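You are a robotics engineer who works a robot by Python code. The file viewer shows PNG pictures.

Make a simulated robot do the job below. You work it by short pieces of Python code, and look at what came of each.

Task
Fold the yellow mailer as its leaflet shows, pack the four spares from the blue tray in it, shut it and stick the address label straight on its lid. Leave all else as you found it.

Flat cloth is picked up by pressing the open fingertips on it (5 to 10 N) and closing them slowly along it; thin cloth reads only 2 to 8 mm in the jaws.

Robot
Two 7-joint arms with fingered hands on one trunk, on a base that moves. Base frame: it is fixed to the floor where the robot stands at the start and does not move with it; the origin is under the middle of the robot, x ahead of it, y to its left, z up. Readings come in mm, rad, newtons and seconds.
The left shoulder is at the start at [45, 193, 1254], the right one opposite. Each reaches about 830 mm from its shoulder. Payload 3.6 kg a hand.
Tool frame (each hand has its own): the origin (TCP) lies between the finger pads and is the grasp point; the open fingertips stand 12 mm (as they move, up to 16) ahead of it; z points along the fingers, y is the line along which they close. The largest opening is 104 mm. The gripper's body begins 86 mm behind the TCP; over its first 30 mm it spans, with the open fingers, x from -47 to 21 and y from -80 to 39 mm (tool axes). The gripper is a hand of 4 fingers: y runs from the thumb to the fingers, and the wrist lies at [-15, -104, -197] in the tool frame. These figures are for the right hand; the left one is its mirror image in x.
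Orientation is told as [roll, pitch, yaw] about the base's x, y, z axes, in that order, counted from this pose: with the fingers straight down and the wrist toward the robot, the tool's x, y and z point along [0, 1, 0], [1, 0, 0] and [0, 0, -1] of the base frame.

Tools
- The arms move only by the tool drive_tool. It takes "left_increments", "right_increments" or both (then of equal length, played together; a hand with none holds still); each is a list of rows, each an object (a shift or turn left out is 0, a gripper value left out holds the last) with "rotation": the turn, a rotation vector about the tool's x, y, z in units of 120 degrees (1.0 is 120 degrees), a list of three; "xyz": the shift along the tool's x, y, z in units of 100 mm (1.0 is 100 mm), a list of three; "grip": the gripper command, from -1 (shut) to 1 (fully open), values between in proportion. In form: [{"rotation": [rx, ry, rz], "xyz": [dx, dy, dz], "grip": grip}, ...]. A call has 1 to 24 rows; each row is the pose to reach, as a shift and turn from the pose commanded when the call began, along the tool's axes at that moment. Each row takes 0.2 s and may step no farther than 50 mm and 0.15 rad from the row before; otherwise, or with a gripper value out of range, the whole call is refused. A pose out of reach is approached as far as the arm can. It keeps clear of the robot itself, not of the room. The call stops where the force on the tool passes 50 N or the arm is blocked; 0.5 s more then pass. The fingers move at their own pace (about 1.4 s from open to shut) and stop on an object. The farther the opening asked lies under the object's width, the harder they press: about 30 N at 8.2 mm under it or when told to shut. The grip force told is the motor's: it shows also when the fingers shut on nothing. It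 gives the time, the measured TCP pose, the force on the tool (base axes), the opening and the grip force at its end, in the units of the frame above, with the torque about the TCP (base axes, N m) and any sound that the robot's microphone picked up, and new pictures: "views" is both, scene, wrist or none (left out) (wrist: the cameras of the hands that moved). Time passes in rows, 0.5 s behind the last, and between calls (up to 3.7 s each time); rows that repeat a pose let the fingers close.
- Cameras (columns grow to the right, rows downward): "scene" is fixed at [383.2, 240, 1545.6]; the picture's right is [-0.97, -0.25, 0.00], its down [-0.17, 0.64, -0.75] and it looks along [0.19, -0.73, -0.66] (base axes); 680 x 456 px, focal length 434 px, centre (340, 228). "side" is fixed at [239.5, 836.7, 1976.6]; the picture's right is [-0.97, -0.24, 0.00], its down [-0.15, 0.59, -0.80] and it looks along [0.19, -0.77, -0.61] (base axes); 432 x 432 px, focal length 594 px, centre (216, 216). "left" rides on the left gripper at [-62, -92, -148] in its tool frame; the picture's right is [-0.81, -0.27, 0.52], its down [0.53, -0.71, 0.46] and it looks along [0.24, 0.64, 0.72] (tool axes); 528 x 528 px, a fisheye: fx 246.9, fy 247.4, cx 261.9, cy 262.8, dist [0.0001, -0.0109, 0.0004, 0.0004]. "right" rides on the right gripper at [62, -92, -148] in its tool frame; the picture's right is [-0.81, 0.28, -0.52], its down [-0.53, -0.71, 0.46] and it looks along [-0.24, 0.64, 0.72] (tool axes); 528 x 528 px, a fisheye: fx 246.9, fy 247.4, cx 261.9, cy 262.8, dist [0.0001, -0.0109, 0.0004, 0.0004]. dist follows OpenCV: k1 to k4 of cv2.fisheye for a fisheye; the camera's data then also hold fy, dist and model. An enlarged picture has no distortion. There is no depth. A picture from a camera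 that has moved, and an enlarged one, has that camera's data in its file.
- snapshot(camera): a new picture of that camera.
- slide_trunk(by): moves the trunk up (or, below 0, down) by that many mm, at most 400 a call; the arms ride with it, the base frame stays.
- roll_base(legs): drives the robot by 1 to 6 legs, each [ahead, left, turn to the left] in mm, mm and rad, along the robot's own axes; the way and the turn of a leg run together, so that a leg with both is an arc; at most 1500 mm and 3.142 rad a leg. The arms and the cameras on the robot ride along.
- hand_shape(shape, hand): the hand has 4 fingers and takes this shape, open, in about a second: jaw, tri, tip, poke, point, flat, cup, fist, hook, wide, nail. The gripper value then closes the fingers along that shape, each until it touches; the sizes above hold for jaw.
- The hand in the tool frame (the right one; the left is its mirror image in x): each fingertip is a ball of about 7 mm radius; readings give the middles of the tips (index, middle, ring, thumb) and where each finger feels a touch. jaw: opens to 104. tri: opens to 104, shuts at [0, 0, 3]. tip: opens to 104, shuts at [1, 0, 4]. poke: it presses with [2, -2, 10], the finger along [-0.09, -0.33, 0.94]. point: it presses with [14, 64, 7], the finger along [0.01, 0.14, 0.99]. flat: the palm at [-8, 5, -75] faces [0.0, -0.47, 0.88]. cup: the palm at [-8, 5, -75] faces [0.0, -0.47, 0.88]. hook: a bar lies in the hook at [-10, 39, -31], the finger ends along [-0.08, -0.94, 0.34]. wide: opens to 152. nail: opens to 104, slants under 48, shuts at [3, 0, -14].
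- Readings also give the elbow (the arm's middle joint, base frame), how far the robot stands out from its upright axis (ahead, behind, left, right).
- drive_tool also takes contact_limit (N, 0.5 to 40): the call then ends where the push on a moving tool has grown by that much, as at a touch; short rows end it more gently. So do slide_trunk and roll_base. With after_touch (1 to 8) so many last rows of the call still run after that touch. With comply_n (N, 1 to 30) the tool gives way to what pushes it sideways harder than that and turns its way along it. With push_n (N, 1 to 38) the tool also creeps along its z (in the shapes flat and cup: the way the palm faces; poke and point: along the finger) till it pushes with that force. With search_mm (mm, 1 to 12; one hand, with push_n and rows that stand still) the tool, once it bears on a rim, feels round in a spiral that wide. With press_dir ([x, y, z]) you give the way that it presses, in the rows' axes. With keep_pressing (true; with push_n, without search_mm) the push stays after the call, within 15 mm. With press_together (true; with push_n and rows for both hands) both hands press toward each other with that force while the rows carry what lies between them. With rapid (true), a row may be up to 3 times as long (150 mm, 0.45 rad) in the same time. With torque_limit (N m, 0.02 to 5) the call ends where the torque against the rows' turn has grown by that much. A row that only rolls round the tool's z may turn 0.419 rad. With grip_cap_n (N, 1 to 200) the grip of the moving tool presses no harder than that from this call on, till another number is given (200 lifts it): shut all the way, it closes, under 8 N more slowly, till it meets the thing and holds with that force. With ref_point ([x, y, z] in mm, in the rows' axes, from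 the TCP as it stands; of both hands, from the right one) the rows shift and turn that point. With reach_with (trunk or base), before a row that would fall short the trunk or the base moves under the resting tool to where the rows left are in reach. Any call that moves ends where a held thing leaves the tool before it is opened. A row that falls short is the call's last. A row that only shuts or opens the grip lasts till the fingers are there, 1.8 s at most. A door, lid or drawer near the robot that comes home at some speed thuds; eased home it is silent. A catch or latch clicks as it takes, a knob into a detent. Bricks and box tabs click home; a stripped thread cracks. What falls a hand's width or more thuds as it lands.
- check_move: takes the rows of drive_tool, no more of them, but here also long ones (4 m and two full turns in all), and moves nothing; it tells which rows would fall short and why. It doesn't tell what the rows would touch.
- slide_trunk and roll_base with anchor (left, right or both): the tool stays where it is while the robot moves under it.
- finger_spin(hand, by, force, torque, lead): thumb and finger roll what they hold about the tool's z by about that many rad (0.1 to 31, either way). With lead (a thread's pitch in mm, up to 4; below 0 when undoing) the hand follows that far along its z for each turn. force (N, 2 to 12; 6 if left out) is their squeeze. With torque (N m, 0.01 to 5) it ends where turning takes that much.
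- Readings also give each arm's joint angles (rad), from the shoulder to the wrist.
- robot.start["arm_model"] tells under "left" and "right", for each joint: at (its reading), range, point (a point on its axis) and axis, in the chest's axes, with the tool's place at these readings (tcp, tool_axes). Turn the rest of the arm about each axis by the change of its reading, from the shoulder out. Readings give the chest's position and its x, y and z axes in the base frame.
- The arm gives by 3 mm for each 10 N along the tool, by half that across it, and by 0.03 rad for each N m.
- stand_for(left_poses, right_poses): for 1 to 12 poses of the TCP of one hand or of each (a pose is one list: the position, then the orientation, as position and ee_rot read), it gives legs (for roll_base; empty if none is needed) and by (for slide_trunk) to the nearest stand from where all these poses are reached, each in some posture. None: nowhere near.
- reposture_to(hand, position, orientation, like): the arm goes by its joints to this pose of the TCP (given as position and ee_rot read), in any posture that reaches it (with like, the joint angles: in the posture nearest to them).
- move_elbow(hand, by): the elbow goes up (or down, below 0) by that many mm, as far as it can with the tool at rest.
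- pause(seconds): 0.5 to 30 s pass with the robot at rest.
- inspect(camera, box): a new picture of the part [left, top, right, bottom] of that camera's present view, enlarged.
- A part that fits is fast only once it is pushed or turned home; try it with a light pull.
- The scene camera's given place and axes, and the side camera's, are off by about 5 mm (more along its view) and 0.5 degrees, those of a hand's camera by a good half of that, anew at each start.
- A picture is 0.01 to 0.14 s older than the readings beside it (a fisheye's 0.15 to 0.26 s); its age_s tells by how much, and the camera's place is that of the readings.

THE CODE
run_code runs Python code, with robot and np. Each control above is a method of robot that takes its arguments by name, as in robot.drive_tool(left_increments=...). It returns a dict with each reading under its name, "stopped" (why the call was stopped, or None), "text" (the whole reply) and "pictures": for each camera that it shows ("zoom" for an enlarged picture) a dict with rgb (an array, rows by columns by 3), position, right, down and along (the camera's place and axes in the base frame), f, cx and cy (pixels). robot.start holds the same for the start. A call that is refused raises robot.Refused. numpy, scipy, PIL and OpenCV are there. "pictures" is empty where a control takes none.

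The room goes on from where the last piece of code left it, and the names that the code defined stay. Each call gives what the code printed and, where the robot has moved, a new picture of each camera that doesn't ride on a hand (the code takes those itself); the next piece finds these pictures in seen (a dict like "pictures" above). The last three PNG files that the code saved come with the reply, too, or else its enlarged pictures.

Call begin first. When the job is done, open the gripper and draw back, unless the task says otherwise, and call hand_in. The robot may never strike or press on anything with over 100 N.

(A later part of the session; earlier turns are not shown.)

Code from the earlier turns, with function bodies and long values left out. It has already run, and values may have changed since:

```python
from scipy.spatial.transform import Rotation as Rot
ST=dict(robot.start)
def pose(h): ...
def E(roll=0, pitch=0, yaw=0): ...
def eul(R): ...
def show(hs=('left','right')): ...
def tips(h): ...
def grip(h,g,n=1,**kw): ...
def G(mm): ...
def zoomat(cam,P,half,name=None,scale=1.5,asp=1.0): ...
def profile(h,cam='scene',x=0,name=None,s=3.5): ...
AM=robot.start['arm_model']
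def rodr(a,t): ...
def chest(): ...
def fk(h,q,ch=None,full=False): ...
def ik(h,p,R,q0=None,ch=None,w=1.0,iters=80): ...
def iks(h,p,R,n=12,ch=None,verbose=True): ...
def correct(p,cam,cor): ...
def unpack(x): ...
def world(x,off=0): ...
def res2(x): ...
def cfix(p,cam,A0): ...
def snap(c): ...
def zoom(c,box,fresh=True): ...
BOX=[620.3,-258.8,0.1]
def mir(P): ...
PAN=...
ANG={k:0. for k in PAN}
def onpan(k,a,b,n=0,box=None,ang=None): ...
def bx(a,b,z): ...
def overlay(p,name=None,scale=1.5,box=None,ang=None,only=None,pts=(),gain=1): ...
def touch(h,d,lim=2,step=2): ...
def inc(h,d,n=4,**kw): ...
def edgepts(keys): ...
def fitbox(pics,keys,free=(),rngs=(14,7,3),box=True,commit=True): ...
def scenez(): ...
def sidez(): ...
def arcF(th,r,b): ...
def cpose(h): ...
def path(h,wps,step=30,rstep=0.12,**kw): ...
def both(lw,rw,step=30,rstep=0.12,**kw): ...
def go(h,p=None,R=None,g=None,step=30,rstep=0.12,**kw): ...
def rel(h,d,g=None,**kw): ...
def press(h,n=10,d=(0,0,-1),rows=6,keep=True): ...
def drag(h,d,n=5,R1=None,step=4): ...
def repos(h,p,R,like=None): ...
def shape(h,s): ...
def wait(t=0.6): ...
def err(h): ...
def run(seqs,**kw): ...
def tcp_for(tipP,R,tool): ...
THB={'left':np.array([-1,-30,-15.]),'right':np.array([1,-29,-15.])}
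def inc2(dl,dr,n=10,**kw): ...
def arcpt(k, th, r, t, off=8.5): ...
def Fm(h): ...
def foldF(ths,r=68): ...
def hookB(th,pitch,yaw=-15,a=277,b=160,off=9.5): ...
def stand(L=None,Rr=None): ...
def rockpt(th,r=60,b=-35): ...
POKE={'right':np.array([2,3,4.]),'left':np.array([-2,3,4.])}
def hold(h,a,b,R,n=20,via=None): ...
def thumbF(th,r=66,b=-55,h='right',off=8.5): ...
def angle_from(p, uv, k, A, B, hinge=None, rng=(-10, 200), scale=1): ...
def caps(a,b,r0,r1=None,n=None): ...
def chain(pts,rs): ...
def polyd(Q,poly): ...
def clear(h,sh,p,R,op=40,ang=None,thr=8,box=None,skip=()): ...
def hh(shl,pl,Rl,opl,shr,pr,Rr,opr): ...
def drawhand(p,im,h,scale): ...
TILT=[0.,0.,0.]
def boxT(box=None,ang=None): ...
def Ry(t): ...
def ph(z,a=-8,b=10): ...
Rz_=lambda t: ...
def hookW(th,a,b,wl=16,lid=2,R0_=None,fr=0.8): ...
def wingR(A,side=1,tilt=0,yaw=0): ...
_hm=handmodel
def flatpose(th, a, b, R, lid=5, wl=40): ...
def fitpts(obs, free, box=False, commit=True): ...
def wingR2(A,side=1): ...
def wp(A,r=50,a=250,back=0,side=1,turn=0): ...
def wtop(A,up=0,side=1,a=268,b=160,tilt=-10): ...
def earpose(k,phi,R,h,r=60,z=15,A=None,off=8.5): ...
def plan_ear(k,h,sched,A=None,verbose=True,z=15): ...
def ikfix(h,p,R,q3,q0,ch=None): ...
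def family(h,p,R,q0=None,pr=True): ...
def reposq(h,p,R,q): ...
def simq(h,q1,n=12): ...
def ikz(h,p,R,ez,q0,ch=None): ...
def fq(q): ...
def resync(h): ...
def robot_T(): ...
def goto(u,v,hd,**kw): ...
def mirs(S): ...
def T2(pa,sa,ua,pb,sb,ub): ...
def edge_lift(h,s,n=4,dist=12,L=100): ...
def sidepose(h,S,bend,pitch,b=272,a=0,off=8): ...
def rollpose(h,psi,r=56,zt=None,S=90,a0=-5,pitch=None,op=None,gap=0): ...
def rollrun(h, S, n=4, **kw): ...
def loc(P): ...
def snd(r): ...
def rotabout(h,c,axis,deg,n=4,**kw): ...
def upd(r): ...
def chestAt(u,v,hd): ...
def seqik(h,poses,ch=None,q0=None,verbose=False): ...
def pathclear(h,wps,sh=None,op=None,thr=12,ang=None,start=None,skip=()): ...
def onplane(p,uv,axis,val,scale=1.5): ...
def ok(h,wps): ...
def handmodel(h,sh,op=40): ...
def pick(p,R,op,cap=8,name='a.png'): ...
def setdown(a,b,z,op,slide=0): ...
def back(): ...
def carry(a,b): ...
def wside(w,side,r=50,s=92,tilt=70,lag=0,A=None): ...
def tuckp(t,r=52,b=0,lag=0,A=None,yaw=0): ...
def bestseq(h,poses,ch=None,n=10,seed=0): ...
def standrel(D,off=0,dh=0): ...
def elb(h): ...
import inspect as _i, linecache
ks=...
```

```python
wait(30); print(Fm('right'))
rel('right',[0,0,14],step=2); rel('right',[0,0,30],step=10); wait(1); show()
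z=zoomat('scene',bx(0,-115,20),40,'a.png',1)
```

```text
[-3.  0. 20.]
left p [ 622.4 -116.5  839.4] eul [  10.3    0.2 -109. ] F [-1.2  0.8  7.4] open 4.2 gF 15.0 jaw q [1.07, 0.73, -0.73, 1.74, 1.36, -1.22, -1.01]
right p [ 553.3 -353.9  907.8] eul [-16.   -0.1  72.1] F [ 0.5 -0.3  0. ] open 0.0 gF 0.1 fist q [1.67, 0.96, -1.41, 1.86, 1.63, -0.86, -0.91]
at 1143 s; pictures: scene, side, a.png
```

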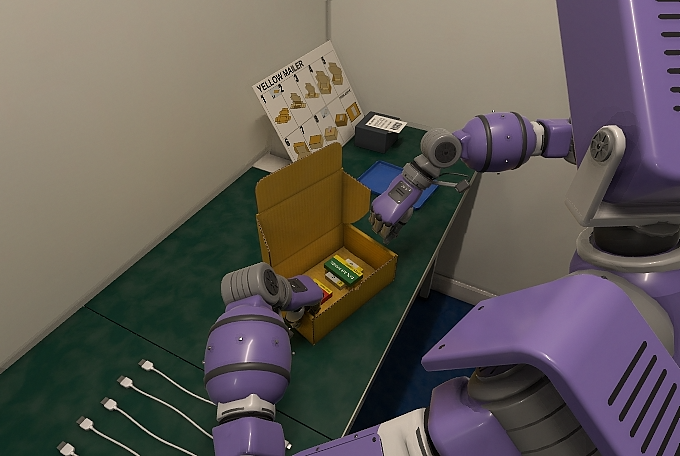

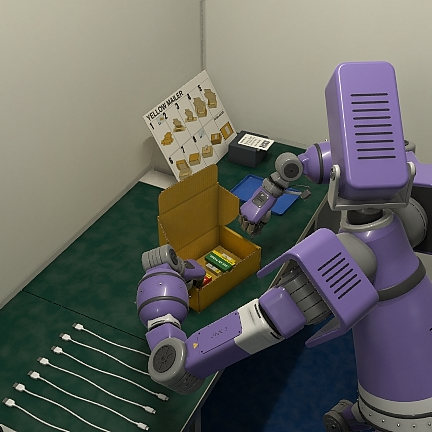

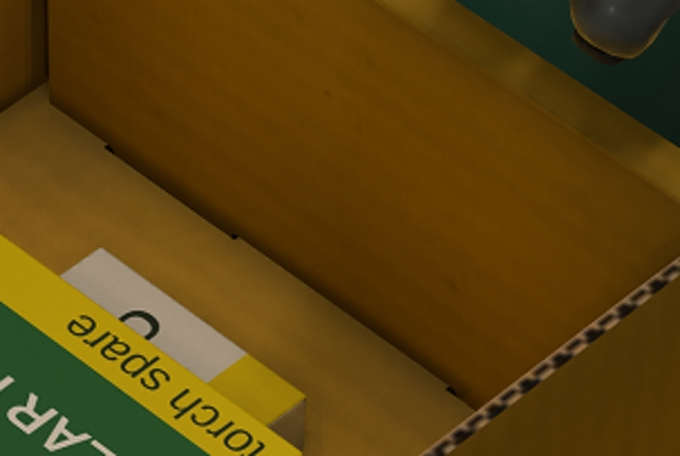

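```python
print(AM['right']['range'],AM['left']['range'])
ea,eb=boxT()['base'][0][:,0],boxT()['base'][0][:,1]
TS=[0,15,30,45,60,75,90,105]
for D in (520,560):
    ch=chestAt(*standrel(D))
    for b in (-40,):
        ps=[tuckp(t,r=52,b=b,lag=-20+0.4*t) for t in TS]
        n,m,qs=bestseq('right',ps,ch,n=10); print(D,b,n,m,[np.round(q,2).tolist() for q in qs[::7]])
```

```text
[[-1.15192, 2.96706], [-0.40143, 2.56563], [-2.56563, 2.56563], [0.03491, 2.51327], [-2.86234, 2.86234], [-2.00713, 2.00713], [-3.00197, 3.00197]] [[-1.15192, 2.96706], [-0.40143, 2.56563], [-2.56563, 2.56563], [0.03491, 2.51327], [-2.86234, 2.86234], [-2.00713, 2.00713], [-3.00197, 3.00197]]
520 -40 8 0.3 [[1.99, 0.53, -1.38, 1.9, 0.62, -1.49, 1.32], [0.78, 0.39, -0.95, 1.88, -1.59, -0.99, 1.71]]
560 -40 8 0.44 [[1.91, 0.46, -1.28, 1.73, 0.57, -1.44, 1.18], [0.89, 0.37, -0.96, 1.75, -1.56, -0.99, 1.78]]
at 1143 s; pictures: none, as the robot has not moved
```

```python
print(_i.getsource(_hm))
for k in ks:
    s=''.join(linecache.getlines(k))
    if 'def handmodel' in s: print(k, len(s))
print(ST.keys())
print(ST['robot extent'] if 'robot extent' in ST else [ (k,ST[k]) for k in ST if 'out' in k or 'stand' in k])
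print(chest(), fk('left',np.array(ST['left_joint angles']),None,True)[2], fk('right',np.array(ST['right_joint angles']),None,True)[2])
print({k:np.round(v,0).tolist() for k,v in handmodel('right','jaw',50).items() if k in('thumb','index','mid')})
print(handmodel('right','jaw',50).keys())
```

```text
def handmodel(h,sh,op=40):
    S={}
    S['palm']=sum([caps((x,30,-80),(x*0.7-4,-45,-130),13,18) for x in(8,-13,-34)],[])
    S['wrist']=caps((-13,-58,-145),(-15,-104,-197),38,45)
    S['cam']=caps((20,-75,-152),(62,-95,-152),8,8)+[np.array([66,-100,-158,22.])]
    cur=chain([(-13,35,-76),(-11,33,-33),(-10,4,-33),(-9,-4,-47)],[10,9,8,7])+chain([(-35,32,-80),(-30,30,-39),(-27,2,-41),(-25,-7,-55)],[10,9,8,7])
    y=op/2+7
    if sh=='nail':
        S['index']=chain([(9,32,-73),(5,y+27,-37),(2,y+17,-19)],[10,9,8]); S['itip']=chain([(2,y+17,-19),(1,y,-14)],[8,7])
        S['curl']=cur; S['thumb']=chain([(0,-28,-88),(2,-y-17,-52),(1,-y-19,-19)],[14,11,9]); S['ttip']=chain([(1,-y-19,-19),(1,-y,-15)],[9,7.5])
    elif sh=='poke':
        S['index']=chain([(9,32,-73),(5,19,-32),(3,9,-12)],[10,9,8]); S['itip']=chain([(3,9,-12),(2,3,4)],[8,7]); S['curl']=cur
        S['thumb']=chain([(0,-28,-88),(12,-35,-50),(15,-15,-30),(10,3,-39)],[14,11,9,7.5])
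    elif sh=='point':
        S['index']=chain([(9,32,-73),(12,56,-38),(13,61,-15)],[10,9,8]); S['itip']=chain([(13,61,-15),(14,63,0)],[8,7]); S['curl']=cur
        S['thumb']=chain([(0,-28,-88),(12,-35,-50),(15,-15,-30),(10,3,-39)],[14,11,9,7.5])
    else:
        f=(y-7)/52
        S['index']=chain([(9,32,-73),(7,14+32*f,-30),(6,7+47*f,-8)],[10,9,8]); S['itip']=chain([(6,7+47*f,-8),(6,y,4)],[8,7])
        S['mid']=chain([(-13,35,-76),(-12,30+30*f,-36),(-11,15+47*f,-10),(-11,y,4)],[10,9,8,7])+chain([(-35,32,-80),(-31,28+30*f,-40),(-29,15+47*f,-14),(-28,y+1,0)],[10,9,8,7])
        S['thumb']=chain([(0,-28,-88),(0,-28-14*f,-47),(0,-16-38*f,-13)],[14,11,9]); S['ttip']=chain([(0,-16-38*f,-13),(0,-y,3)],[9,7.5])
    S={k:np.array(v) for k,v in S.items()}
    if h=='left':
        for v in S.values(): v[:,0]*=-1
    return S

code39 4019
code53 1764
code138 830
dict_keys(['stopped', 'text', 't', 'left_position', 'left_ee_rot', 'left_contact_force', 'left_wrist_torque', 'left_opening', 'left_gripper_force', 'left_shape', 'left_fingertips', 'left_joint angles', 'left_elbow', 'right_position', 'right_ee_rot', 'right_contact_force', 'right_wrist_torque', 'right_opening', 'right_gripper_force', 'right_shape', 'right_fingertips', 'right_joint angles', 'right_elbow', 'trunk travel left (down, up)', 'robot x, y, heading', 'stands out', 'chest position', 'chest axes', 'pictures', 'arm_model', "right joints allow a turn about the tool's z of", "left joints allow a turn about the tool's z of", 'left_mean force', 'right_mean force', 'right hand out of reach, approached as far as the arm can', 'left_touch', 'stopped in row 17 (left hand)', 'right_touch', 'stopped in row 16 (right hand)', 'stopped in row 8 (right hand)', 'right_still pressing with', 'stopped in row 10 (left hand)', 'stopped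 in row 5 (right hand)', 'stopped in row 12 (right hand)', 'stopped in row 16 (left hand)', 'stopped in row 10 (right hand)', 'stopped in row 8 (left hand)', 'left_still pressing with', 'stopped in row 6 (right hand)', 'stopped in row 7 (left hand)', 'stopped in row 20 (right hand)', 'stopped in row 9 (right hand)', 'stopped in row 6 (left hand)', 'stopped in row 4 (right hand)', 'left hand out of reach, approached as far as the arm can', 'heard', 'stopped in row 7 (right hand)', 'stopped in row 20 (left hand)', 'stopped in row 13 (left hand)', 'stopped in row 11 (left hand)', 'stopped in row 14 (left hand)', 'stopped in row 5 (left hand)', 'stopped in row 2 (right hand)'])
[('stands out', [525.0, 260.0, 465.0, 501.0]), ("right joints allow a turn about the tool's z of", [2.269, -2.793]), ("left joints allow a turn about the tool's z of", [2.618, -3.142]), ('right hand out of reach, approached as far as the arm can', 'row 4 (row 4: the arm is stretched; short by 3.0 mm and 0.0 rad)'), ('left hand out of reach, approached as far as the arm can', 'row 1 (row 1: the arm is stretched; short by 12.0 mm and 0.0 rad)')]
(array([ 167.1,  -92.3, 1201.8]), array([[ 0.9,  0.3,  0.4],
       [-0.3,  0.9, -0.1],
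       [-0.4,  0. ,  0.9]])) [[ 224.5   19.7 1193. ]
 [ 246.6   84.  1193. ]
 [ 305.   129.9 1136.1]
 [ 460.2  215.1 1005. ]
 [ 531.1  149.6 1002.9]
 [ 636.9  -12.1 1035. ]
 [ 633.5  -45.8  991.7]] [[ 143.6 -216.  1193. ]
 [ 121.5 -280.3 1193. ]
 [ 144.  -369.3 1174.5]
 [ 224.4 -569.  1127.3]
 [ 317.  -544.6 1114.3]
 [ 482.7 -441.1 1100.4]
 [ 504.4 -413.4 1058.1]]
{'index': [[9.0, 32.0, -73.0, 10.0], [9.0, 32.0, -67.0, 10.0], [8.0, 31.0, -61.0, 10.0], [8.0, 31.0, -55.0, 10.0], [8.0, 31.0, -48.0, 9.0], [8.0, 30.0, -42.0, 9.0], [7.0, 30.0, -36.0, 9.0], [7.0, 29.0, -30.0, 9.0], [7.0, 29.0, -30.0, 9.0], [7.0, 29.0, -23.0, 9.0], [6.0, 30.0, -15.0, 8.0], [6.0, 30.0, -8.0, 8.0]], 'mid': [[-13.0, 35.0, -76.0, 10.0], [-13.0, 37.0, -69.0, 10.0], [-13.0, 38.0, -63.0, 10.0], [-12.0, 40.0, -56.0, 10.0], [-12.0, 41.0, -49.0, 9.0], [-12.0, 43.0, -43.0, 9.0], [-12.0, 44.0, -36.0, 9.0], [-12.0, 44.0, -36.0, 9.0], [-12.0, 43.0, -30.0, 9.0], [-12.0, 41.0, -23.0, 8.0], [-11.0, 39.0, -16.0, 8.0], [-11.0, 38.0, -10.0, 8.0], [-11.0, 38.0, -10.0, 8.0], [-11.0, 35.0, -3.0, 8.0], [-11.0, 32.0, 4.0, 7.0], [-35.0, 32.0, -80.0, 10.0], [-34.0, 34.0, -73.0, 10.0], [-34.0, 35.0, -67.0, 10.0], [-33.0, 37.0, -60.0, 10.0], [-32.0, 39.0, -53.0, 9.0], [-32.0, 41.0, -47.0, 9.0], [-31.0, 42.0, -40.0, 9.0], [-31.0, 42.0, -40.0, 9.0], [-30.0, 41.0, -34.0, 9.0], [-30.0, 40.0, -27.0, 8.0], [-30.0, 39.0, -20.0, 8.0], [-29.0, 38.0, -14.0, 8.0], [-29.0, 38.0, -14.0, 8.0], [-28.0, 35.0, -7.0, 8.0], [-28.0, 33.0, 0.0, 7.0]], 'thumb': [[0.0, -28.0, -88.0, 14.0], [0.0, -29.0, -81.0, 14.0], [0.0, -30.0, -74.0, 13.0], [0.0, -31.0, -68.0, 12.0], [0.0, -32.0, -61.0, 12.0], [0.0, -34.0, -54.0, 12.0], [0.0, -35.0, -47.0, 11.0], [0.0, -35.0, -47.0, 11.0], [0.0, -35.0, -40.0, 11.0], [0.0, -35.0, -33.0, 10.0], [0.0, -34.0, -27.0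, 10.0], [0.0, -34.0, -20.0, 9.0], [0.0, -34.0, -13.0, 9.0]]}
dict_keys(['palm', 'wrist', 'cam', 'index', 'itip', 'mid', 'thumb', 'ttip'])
at 1143 s; pictures: none, as the robot has not moved
```

```python
def tipsm(h,op):
    y=op/2+7; S=np.array([[6,y,6],[-11,y,6],[-28,y+1,2],[0,-y-1,5.]])
    if h=='left': S[:,0]*=-1
    return S
def lidang(th): return 180-ANG['B']-th     # value of ANG['lid'] for lid th deg above horizontal
def corner(th,side,w=95,s=115,op=56,gam=35,al=0,be=0,gap=0,tp=None,off=0):
    h='left' if side==1 else 'right'; k='wL' if side==1 else 'wR'
    A={'lid':lidang(th),k:w}; T=boxT(ang=A); Rl=T['lid'][0]; es,ebb,nin=Rl.T; inw=-side*ebb
    g=np.radians(gam); z=np.cos(g)*inw+np.sin(g)*nin; y=np.sin(g)*inw-np.cos(g)*nin; R=np.stack([np.cross(y,z),y,z],1)
    sg=np.sign(R[:,0]@es)
    R=R@rodr(np.array([0,1.,0]),np.radians(-al*sg))@rodr(np.array([0,0,1.]),np.radians(be*sg))
    tp=tipsm(h,op) if tp is None else tp; W=tp@R.T
    F=onpan('lid',158+s,side*113,0,ang=A); nw=-T[k][0][:,2]
    j=np.argmax(W[:3]@nin)
    M=np.array([es,nw,-nin]); rhs=np.array([es@(F-W[3]),nw@(F-W[3])+8.3+off,-nin@(F-W[j])+8.3+gap])
    p=np.linalg.solve(M,rhs)
    corner.info=dict(d=round(float((p+W[3]-F)@nin)),fin=int(j),fb=round(float((p+W[j]-F)@inw)),fs=round(float((p+W[j]-F)@es+s)))
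    return p,R
THS=[89,75,60,45,35]
for D in (520,):
  ch=chestAt(*standrel(D))
  for gam in (25,35,45):
    for al in (0,20,40):
        out=[]
        for side,h in ((1,'left'),(-1,'right')):
            ps=[corner(t,side,gam=gam,al=al) for t in THS]
            n,m,qs=bestseq(h,ps,ch,n=6); out.append((n,m))
        cl=clear('right','jaw',*ps[-1],56,ang={'lid':lidang(35),'wR':95,'wL':95,'tuck':73},thr=8)
        print(D,gam,al,out,corner.info,cl, np.round(qs[0],1) if qs else None,np.round(qs[-1],1) if qs else None)
```

```text
520 25 0 [(5, np.float64(0.45)), (5, np.float64(0.46))] {'d': 56, 'fin': 0, 'fb': 27, 'fs': 121} {'index-lid': 3, 'index-wR': 7, 'itip-lid': 1, 'mid-lid': 1, 'ttip-wR': 1} [ 1.2  0.3 -0.1  0.9  1.9 -1.5  0.1] [ 0.9  0.3 -0.   1.1  2.  -1.6 -0.9]
520 25 20 [(5, np.float64(0.66)), (5, np.float64(0.66))] {'d': 55, 'fin': 0, 'fb': 29, 'fs': 120} {'index-lid': 2, 'index-wR': 7, 'itip-lid': 1, 'mid-lid': 4, 'ttip-wR': 1} [ 1.2  0.5 -0.3  1.1  1.8 -1.3  0.1] [ 0.7  0.3  0.   1.6  1.9 -1.3 -0.9]
520 25 40 [(5, np.float64(0.61)), (5, np.float64(0.61))] {'d': 54, 'fin': 0, 'fb': 31, 'fs': 119} {'index-lid': 1, 'index-wR': 7, 'itip-lid': 1, 'mid-lid': 6, 'ttip-wR': 1} [ 1.3  0.6 -0.6  1.4  1.7 -1.2  0.2] [ 0.5  0.4 -0.   1.9  1.7 -0.9 -0.9]
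520 35 0 [(5, np.float64(0.3)), (5, np.float64(0.3))] {'d': 49, 'fin': 0, 'fb': 38, 'fs': 121} {'index-lid': 5, 'itip-lid': 1, 'mid-lid': 1, 'ttip-wR': 1} [ 1.5  0.2 -0.2  0.4  1.8 -1.7 -0.2] [ 1.   0.4 -0.2  1.1  2.  -1.6 -0.9]
520 35 20 [(5, np.float64(0.48)), (5, np.float64(0.49))] {'d': 48, 'fin': 0, 'fb': 39, 'fs': 120} {'index-lid': 5, 'itip-lid': 1, 'mid-lid': 5, 'ttip-wR': 1} [ 1.4  0.4 -0.4  0.8  1.9 -1.5 -0.1] [ 0.8  0.4 -0.1  1.6  1.8 -1.3 -0.9]
520 35 40 [(5, np.float64(0.63)), (5, np.float64(0.63))] {'d': 47, 'fin': 0, 'fb': 40, 'fs': 119} {'index-lid': 3, 'itip-lid': 1, 'mid-lid': 7, 'ttip-wR': 0} [ 1.4  0.5 -0.6  1.1  1.8 -1.4 -0. ] [ 0.6  0.5 -0.1  1.9  1.6 -0.9 -0.8]
520 45 0 [(0, 0), (0, 0)] {'d': 41, 'fin': 0, 'fb': 46, 'fs': 121} {'index-lid': 7, 'itip-lid': 2, 'mid-lid': 2, 'ttip-wR': 0} None None
520 45 20 [(0, 0), (0, 0)] {'d': 40, 'fin': 0, 'fb': 47, 'fs': 120} {'index-lid': 7, 'itip-lid': 2, 'mid-lid': 6, 'ttip-wR': 0} None None
520 45 40 [(5, np.float64(0.48)), (5, np.float64(0.49))] {'d': 39, 'fin': 0, 'fb': 49, 'fs': 119} {'index-lid': 5, 'itip-lid': 1, 'thumb-wR': 8, 'ttip-wR': 0} [ 1.6  0.4 -0.7  0.8  1.8 -1.5 -0.3] [ 0.8  0.7 -0.3  1.9  1.6 -1.  -0.8]
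at 1143 s; pictures: none, as the robot has not moved
```

```python
pics=[scenez(),sidez()]
x=fitbox(pics,['base','SL','SR','lid','tuck','F','wR','wL'],free=('lid','tuck'),rngs=(7,5,3),commit=True)
ea,eb=boxT()['base'][0][:,0],boxT()['base'][0][:,1]
P0,R0_=tuckp(0,r=52,b=-40,lag=-20); print(P0,eul(R0_))
p,R=cpose('right')
w=[(bx(-70,-130,200),E(-10,0,50)),(bx(-40,-90,310),E(0,-10,10)),(P0-R0_[:,2]*60-ea*25,R0_),(P0-R0_[:,2]*45,R0_)]
print(pathclear('right',w,sh='jaw',op=50), pathclear('right',[(P0,R0_)],sh='jaw',op=50,start=w[-1]))
print(min(hh('jaw',*pose('left'),8,'jaw',*tuckp(t,r=52,b=-40,lag=-20+0.4*t),8) for t in TS))
print(ok('right',w+[tuckp(t,r=52,b=-40,lag=-20+0.4*t) for t in TS]))
print(seqik('right',w+[tuckp(t,r=52,b=-40,lag=-20+0.4*t) for t in TS],verbose=True))
for t in TS[::2]+[105]: print(t,clear('right','jaw',*tuckp(t,r=52,b=-40,lag=-20+0.4*t),4,ang={'tuck':t},thr=10))
overlay(pics[0],'a.png')
```

```text
fit [ 621.8 -241.8  -18.2    1.2    1.4] n [64, 66] rms 0.68
[ 685.3 -304.8 1088.5] [ -0.  -20.1 -18.2]
{} {}
68
True
[1.68, 1.04, -1.14, 2.15, 1.44, -1.11, -0.19] (0.0, 0.36, 1143) [ 203. -579. 1144.]
[2.0, 0.91, -1.19, 2.2, 1.19, -1.29, 0.81] (0.0, 0.31, 1198) [ 249. -566. 1198.]
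[2.22, 0.55, -1.45, 2.0, 0.83, -1.55, 1.41] (0.0, 0.46, 1250) [ 337. -501. 1251.]
[2.14, 0.53, -1.43, 1.9, 0.76, -1.5, 1.34] (0.0, 0.51, 1229) [ 345. -496. 1230.]
[2.01, 0.52, -1.41, 1.87, 0.64, -1.46, 1.32] (0.0, 0.54, 1193) [ 350. -495. 1194.]
[1.89, 0.54, -1.37, 2.02, 0.39, -1.53, 1.37] (0.0, 0.48, 1162) [ 342. -501. 1162.]
[1.59, 0.51, -1.17, 2.13, 0.03, -1.58, 1.22] (0.0, 0.39, 1082) [ 329. -488. 1082.]
[1.06, 0.27, -0.77, 2.19, -0.41, -1.38, 0.79] (0.0, 0.33, 953) [ 281. -404.  953.]
[0.88, 0.25, -0.74, 2.19, -0.66, -1.14, 0.84] (0.0, 0.32, 921) [ 240. -384.  922.]
[0.78, 0.29, -0.78, 2.14, -0.94, -0.97, 1.06] (0.0, 0.38, 911) [ 210. -385.  911.]
[0.73, 0.32, -0.82, 2.03, -1.29, -0.88, 1.38] (0.0, 0.49, 907) [ 193. -389.  908.]
[0.82, 0.39, -0.98, 1.87, -1.57, -1.01, 1.72] (0.0, 0.64, 920) [ 204. -412.  921.]
[(0.0, 0.36, 1143), (0.0, 0.31, 1198), (0.0, 0.46, 1250), (0.0, 0.51, 1229), (0.0, 0.54, 1193), (0.0, 0.48, 1162), (0.0, 0.39, 1082), (0.0, 0.33, 953), (0.0, 0.32, 921), (0.0, 0.38, 911), (0.0, 0.49, 907), (0.0, 0.64, 920)]
0 {'index-tuck': -4, 'itip-tuck': -3, 'mid-tuck': 1, 'ttip-tuck': -1}
30 {'index-tuck': -1, 'itip-tuck': -1, 'mid-tuck': 1, 'thumb-tuck': 9, 'ttip-tuck': 0}
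60 {'index-tuck': 0, 'itip-tuck': 0, 'mid-tuck': 1, 'thumb-tuck': 7, 'ttip-tuck': 1}
90 {'index-tuck': 2, 'itip-tuck': 0, 'mid-tuck': 0, 'thumb-tuck': 3, 'ttip-tuck': 1}
105 {'index-tuck': 2, 'itip-tuck': -1, 'mid-tuck': -1, 'thumb-tuck': 1, 'ttip-tuck': 1}
at 1143 s; pictures: scene, side, a.png
```

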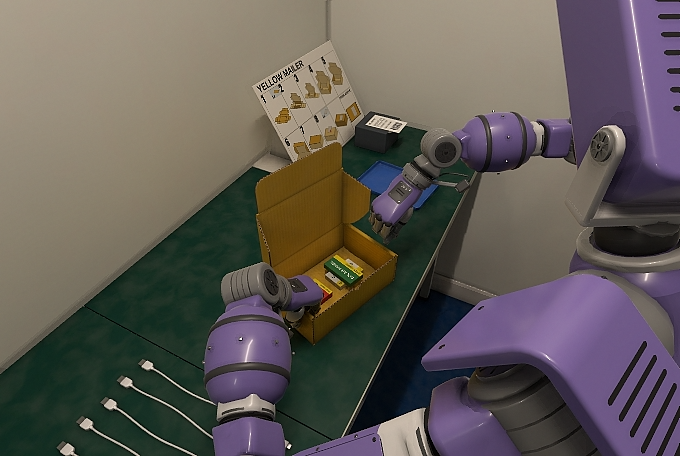

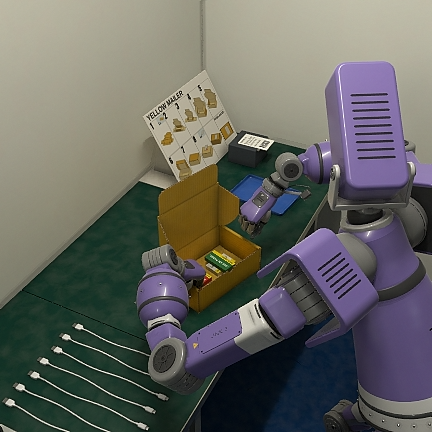

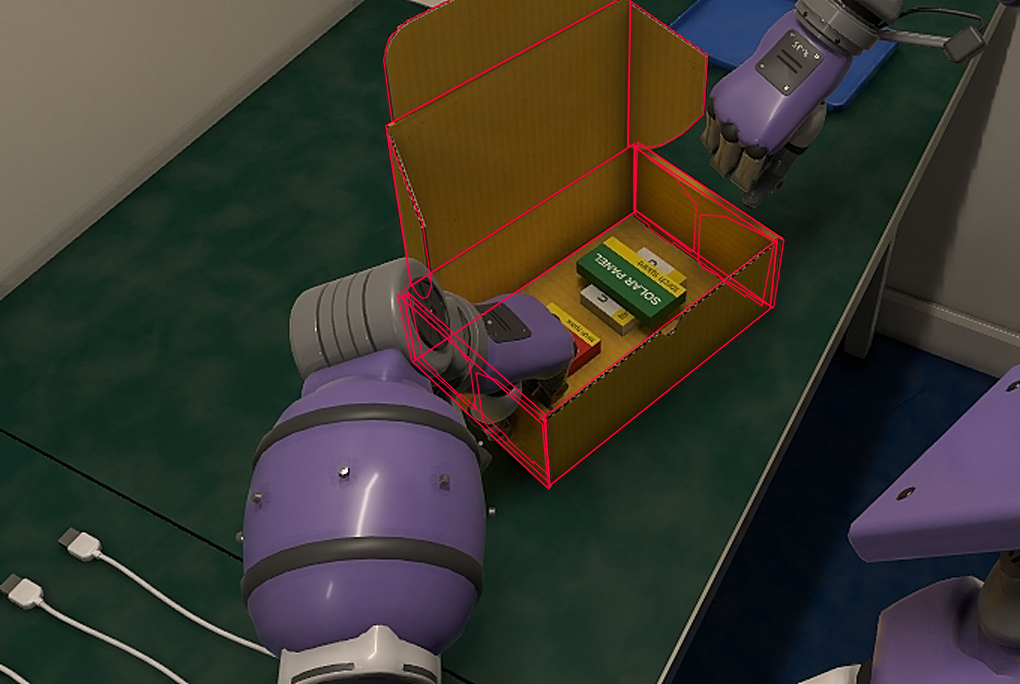

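```python
LAG=lambda t:-13+0.3*t
P0,R0_=tuckp(0,r=52,b=-40,lag=LAG(0))
w=[(bx(-70,-130,200),E(-10,0,50)),(bx(-40,-90,310),E(0,-10,10)),(P0-R0_[:,2]*60-ea*25,R0_),(P0-R0_[:,2]*42,R0_)]
if ok('right',w):
    path('right',w[:1],step=25); shape('right','jaw'); path('right',[x_+(G(50),) for x_ in w[1:]],step=25); wait(0.8); show()
    s=zoom('scene',[230,90,430,240]); overlay(s,'a.png',scale=1.3,pts=list(tips('right')))
    overlay(snap('right'),'b.png',scale=1.4,pts=list(tips('right')),only=['lid','tuck','wR','wL'])
```

```text
left p [ 622.7 -116.5  839.4] eul [  10.3    0.1 -109. ] F [-1.3  0.7  7.9] open 3.8 gF 14.7 jaw q [1.07, 0.73, -0.74, 1.74, 1.36, -1.22, -1.02]
right p [ 678.1 -301.3 1126.8] eul [ -0.2 -13.  -18.3] F [-0.5  0.5 -0.2] open 49.8 gF 0.1 jaw q [2.12, 0.48, -1.37, 1.77, 0.87, -1.52, 1.23]
at 1149 s; pictures: scene, side, a.png, b.png
```

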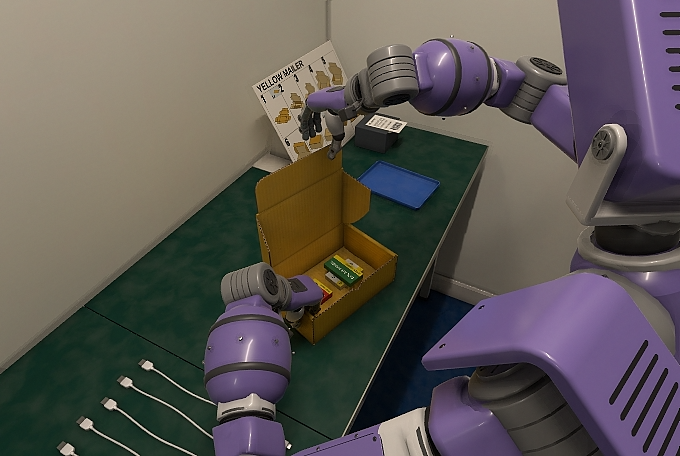

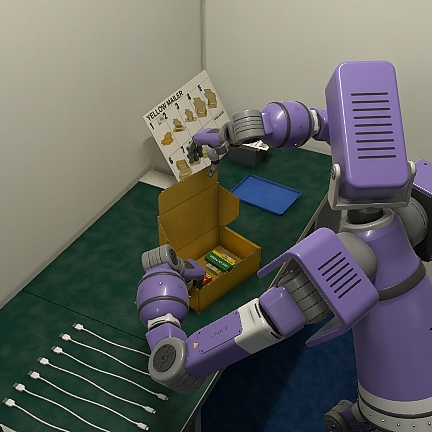

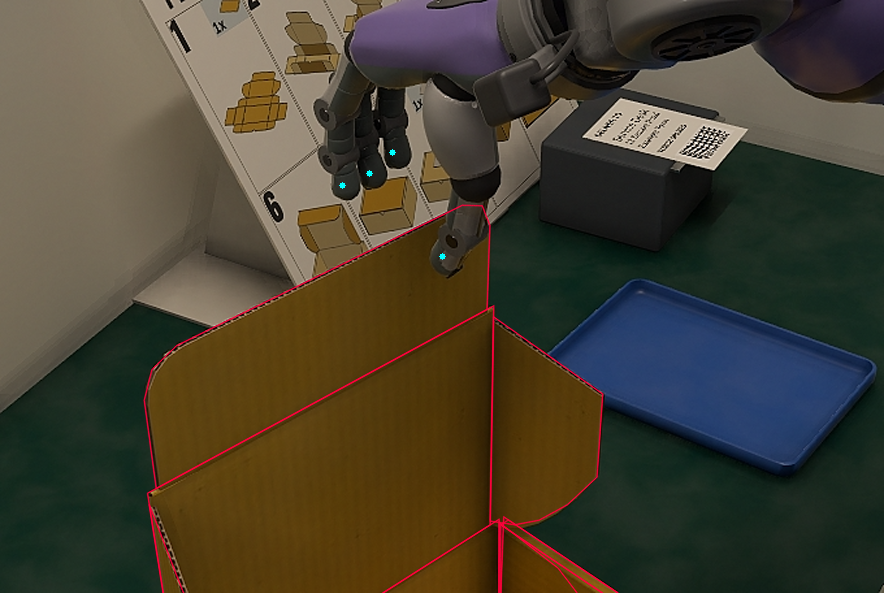

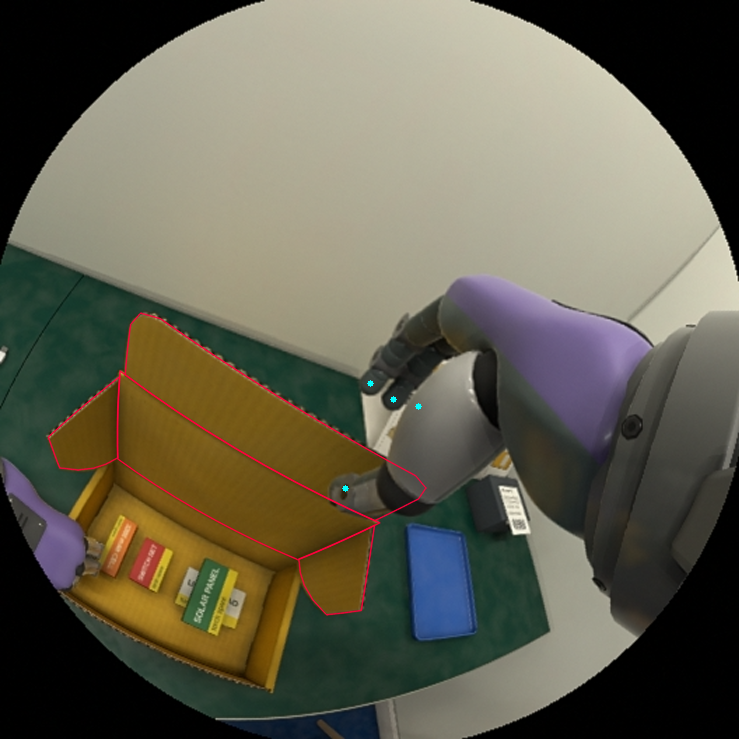

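```python
TP=lambda t,**k: tuckp(t,r=52,b=-40,lag=LAG(t),**k)
go('right',*TP(1),step=8,contact_limit=3); grip('right',-1,n=2,grip_cap_n=14); show(); print(ST['right_touch'])
r=path('right',[TP(t) for t in (8,16,24,32,40,48)],step=4,rstep=0.05,contact_limit=16); show(); print(ST['right_touch'],elb('right'))
ANG['tuck']=48
overlay(zoom('scene',[190,110,450,350]),'a.png',scale=1.3)
```

```text
left p [ 622.6 -116.6  839.3] eul [  10.3    0.1 -109. ] F [-0.7  0.5  7. ] open 3.7 gF 15.2 jaw q [1.07, 0.73, -0.73, 1.74, 1.36, -1.22, -1.01]
right p [ 687.5 -303.9 1086.8] eul [ -0.1 -13.9 -18.2] F [ 1.   1.6 -0.9] open 0.1 gF 13.8 jaw q [2.07, 0.49, -1.44, 1.78, 0.8, -1.44, 1.28]
[[3.0, -1.5, 3.0], [-10.8, -1.7, 1.1], [-28.6, -0.1, 0.5], [-0.1, -4.0, 4.2]]
left p [ 622.  -116.5  839.2] eul [  10.3    0.1 -109.1] F [-0.5  1.1  6.4] open 4.1 gF 14.9 jaw q [1.07, 0.73, -0.73, 1.74, 1.36, -1.22, -1.01]
right p [ 648.3 -292.  1075.9] eul [ -0.1 -47.3 -18. ] F [-3.1 -0.5  9.8] open 0.1 gF 14.0 jaw q [1.92, 0.58, -1.67, 2.2, -0.06, -1.61, 1.65]
[[7.7, 0.0, 4.3], [-11.3, 0.6, 1.4], [-27.5, 0.7, -1.4], [0.4, -3.0, 3.5]] [ 335.4 -508.8 1158.9]
at 1157 s; pictures: scene, side, a.png
```

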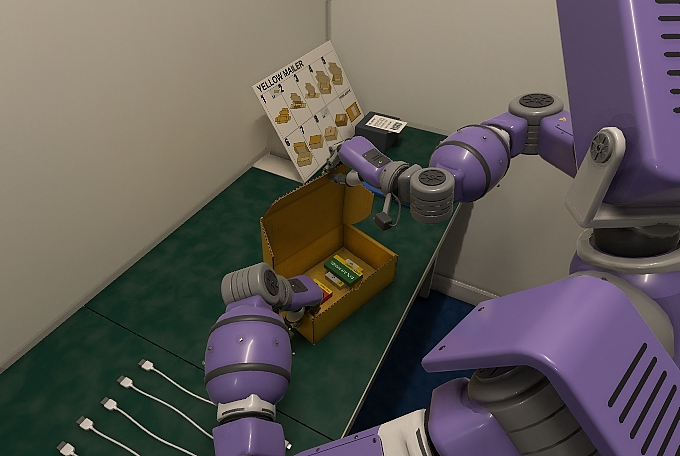

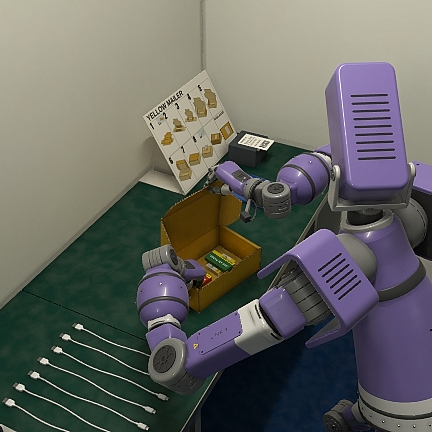

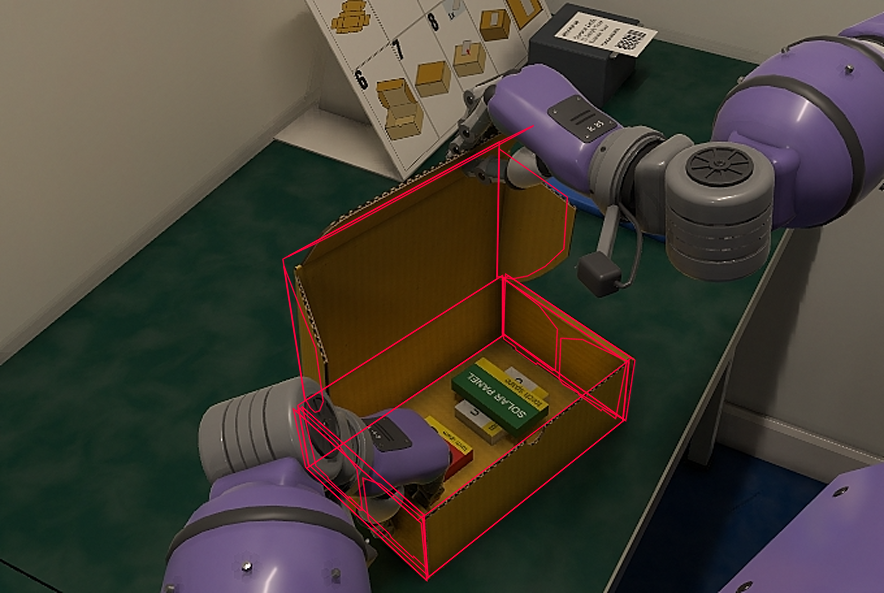

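```python
r=path('right',[TP(t) for t in (56,64,72,80,88)],step=4,rstep=0.05,contact_limit=16); wait(0.6); show(); print(ST['right_touch'],elb('right'))
A0=dict(ANG)
zs=zoom('scene',[190,130,450,360]); zd=sidez()
overlay(zs,'a.png',scale=1.3,ang={'tuck':85,'lid':3}); overlay(snap('right'),'b.png',scale=1.4,ang={'tuck':85,'lid':3},only=['lid','tuck','wR','wL'])
```

```text
left p [ 622.2 -116.6  839.1] eul [  10.3    0.1 -109.1] F [ 0.  -0.2  6.1] open 3.7 gF 15.3 jaw q [1.07, 0.73, -0.74, 1.74, 1.36, -1.22, -1.02]
right p [ 636.1 -287.1 1038.5] eul [  1.2 -75.1 -19.4] F [-0.9  0.1  5.4] open 0.1 gF 14.0 jaw q [1.71, 0.5, -1.95, 2.02, -0.85, -1.76, 1.86]
[[6.2, -0.2, 5.8], [-10.3, -0.3, 4.0], [-26.1, -1.0, 0.5], [-0.3, -4.3, 2.7]] [ 337.  -485.6 1094.5]
at 1160 s; pictures: scene, side, a.png, b.png
```

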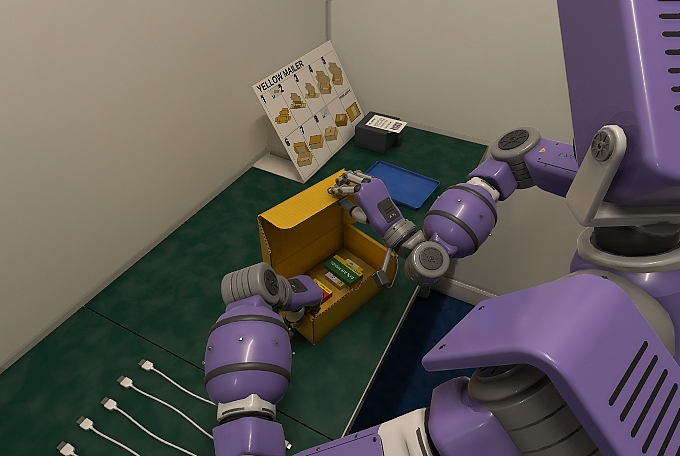

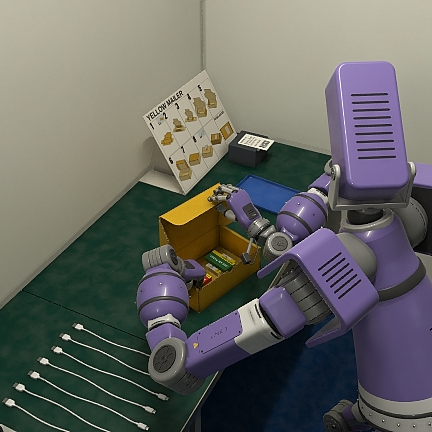

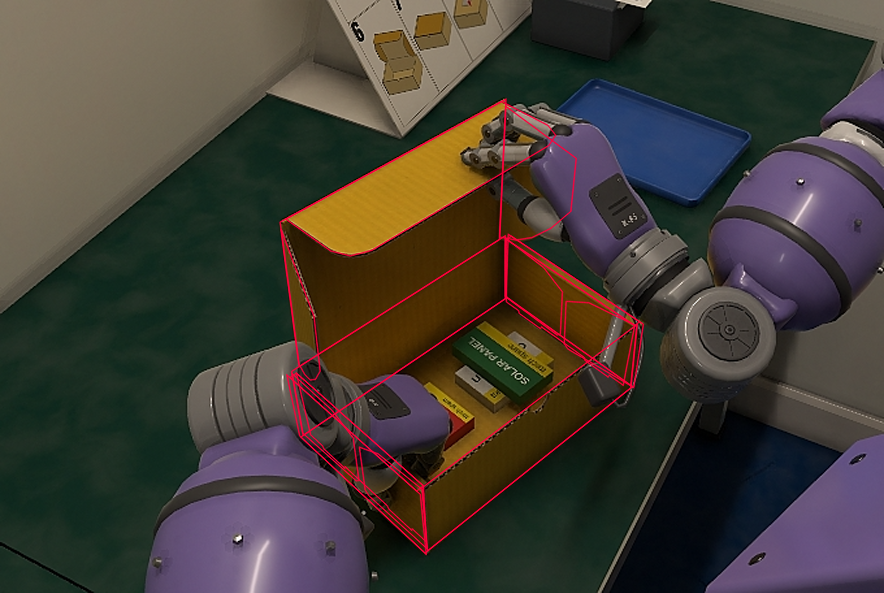

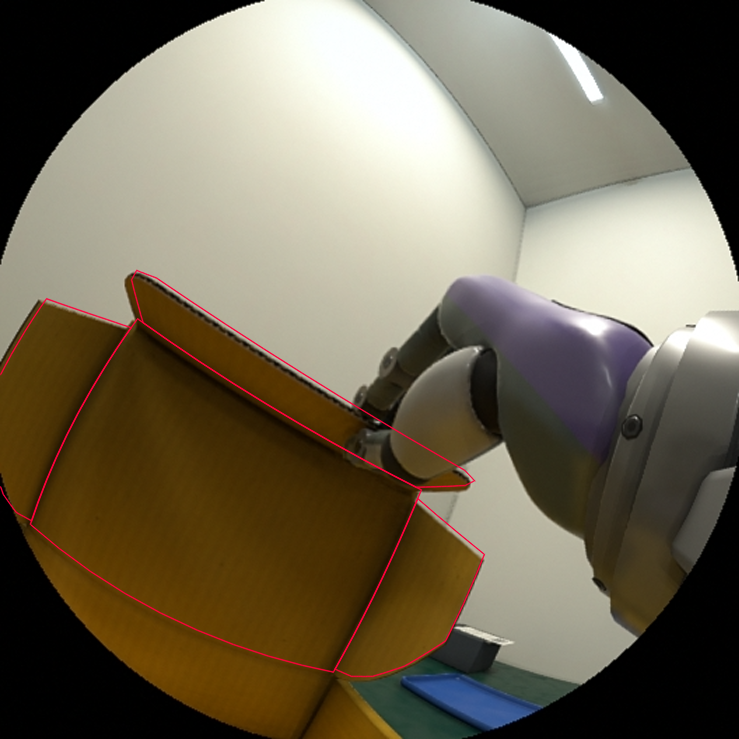

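```python
print(pathclear('right',[TP(t) for t in (96,107)],op=4,thr=30,skip=('tuck',)))
r=path('right',[TP(t) for t in (94,100,106)],step=4,rstep=0.05,contact_limit=16); wait(0.6); show(); print(ST['right_touch'],elb('right'))
zs=zoom('scene',[190,130,450,360]); zd=sidez()
x=fitbox([zs,zd],['base','lid','tuck','F'],free=('lid','tuck'),rngs=(7,5,3),commit=False) if ANG.update(tuck=104,lid=3) is None else None
overlay(zs,'a.png',scale=1.3,ang={'tuck':x[4],'lid':x[3]})
r=path('right',[tuckp(t,r=52,b=-40,lag=12,A={'lid':2}) for t in (92,80)],step=4,rstep=0.05); wait(0.5); show('right')
grip('right',G(46),n=2); wait(1.0); show()
ANG.update(tuck=72,lid=2); zs=zoom('scene',[190,130,450,360]); overlay(zs,'b.png',scale=1.3)
```

```text
{}
left p [ 622.2 -116.6  839. ] eul [  10.3    0.1 -109.1] F [ 0.9 -0.1  7. ] open 3.7 gF 15.4 jaw q [1.07, 0.73, -0.74, 1.74, 1.35, -1.22, -1.02]
right p [ 636.9 -288.1 1023.1] eul [  3.3 -88.3 -21.6] F [-1.2 -1.6  6.8] open 0.1 gF 13.5 jaw q [1.52, 0.47, -1.88, 1.79, -1.2, -1.73, 1.93]
[[6.6, -0.4, 6.7], [-10.7, 0.1, 4.3], [-26.8, -1.3, 0.6], [0.4, -4.2, 2.4]] [ 321.9 -470.7 1048.4]
fit [ 622.6 -242.2  -18.     2.5  102.8] n [60, 58] rms 0.41
right p [ 635.  -287.1 1043.7] eul [ -0.5 -69.3 -17.7] F [-0.5 -1.4  3.5] open 0.1 gF 14.3 jaw q [1.6, 0.56, -1.75, 2.09, -0.79, -1.64, 1.71]
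left p [ 622.3 -116.7  838.9] eul [  10.2    0.1 -109.1] F [-0.7  0.1  7.1] open 3.7 gF 14.9 jaw q [1.07, 0.73, -0.74, 1.74, 1.36, -1.22, -1.01]
right p [ 636.5 -286.7 1041.7] eul [ -0.6 -69.1 -17.6] F [0.3 0.1 0.2] open 45.7 gF 0.0 jaw q [1.6, 0.56, -1.75, 2.09, -0.79, -1.64, 1.71]
at 1168 s; pictures: scene, side, a.png, b.png
```

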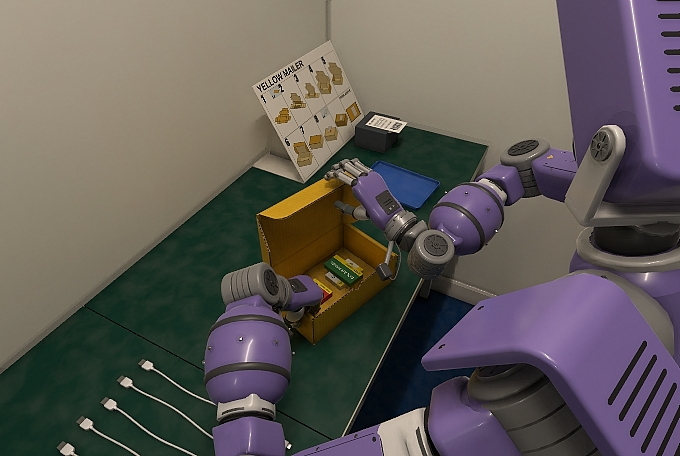

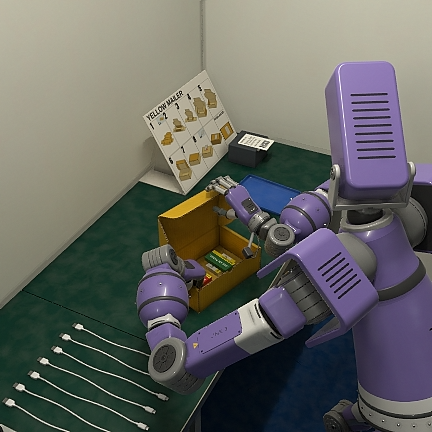

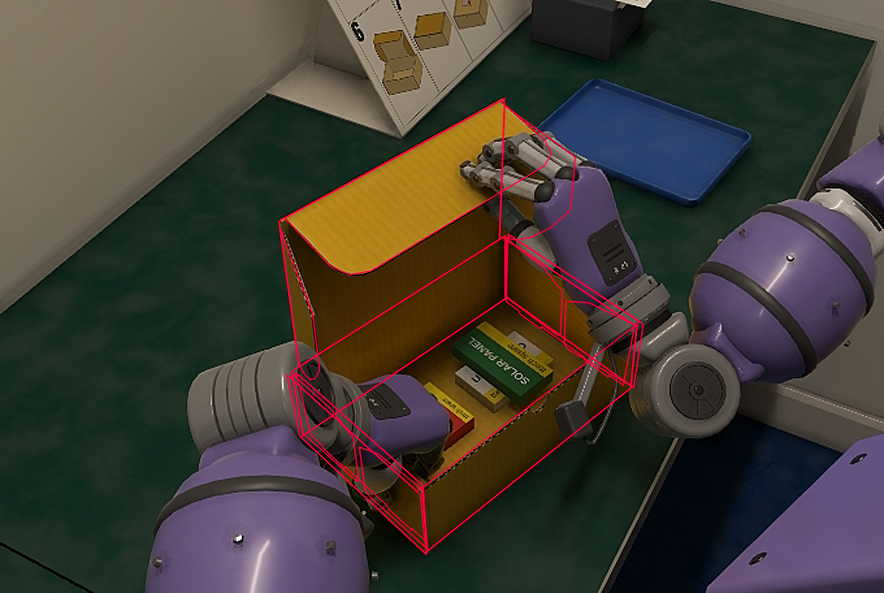

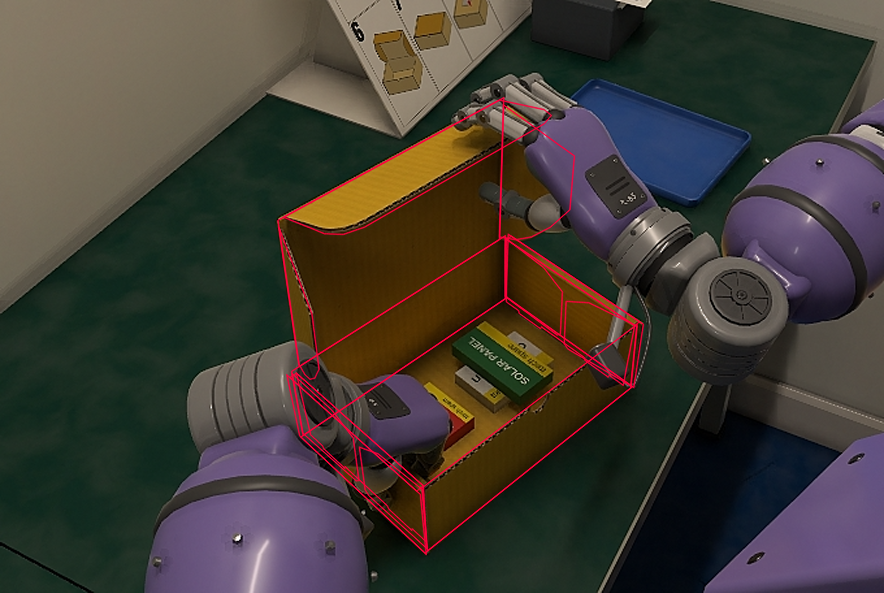

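```python
CK=dict(gam=35,al=25,op=56,s=115)
p,R=cpose('right'); ca=corner(89,-1,off=60,gap=6,**CK); print(loc(ca[0]),eul(ca[1]))
w=[(p-R[:,2]*55,R),(bx(-60,-170,250),slerp(R,ca[1],0.4) if 'slerp' in globals() else R@Rot.from_rotvec(0.4*Rot.from_matrix(R.T@ca[1]).as_rotvec()).as_matrix()),(ca[0]-eb*40-ea*20+[0,0,10],ca[1]),ca]
print(pathclear('right',w,op=56,thr=15)); print(ok('right',w)); print(seqik('right',w,verbose=True))
pl,Rl=cpose('left'); cb=corner(89,1,off=60,gap=6,**CK)
wl=[(pl+[0,0,55],Rl),(pl+[0,0,70]+eb*60,Rl),(cb[0]+eb*40-ea*20,cb[1]),cb]
print(pathclear('left',wl,op=30,thr=15)); print(ok('left',wl)); print(seqik('left',wl,verbose=True))
```

```text
[  68.6 -161.   195.9] [64.4 -0.8 16.8]
{}
right hand would fall short: row 2, 3 (row 2: joint 4 at its end (1 is at the shoulder); short by 80.0 mm and 0.454 rad; another posture of the arm reaches the last pose; with reach_with the robot looks for a place from which the rows are in reach)
right fingertips at the last pose, as now bent (base frame): [[557.0, -539.0, 1003.0], [558.0, -546.0, 988.0], [559.0, -557.0, 975.0], [497.0, -547.0, 
False
[0.7, 0.35, -0.87, 2.3, -1.08, -1.04, 1.08] (0.0, 0.22, 906) [ 180. -390.  906.]
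[0.39, 1.25, -0.11, 2.46, 0.38, -0.51, 1.24] (0.0, 0.06, 1090) [  47. -566. 1090.]
[1.52, 0.54, -0.5, 0.65, 1.92, -1.67, -0.26] (0.0, 0.33, 1082) [ 312. -502. 1082.]
[1.56, 0.42, -0.46, 0.54, 1.83, -1.64, -0.3] (0.0, 0.37, 1086) [ 340. -477. 1087.]
[(0.0, 0.22, 906), (0.0, 0.06, 1090), (0.0, 0.33, 1082), (0.0, 0.37, 1086)]
{'index-F': 15, 'index-eFL': 13, 'index-TL': 12, 'index-IL': 11, 'itip-eFL': 11, 'itip-IL': 6, 'mid-IL': 9, 'thumb-SL': 11, 'thumb-TL': 11, 'ttip-eFL': 12, 'ttip-SL': 7, 'ttip-IL': 14, 'itip-TL': 6, 'ttip-TL': 8, 'mid-TL': 9, 'itip-SL': 7, 'mid-SL': 9, 'mid-wL': 8, 'palm-wL': 12}
True
[1.34, 0.87, -0.99, 1.82, 1.53, -1.13, -0.9] (0.0, 0.7, 1066) [ 490.  236. 1066.]
[1.33, 1.0, -0.93, 1.79, 1.67, -1.17, -1.04] (0.0, 0.72, 1085) [ 475.  270. 1085.]
[1.47, 0.57, -0.47, 0.69, 1.93, -1.66, -0.26] (0.0, 0.35, 1073) [ 527.  156. 1073.]
[1.52, 0.47, -0.46, 0.63, 1.86, -1.62, -0.26] (0.0, 0.39, 1077) [ 535.  124. 1078.]
[(0.0, 0.7, 1066), (0.0, 0.72, 1085), (0.0, 0.35, 1073), (0.0, 0.39, 1077)]
at 1168 s; pictures: scene, side
```

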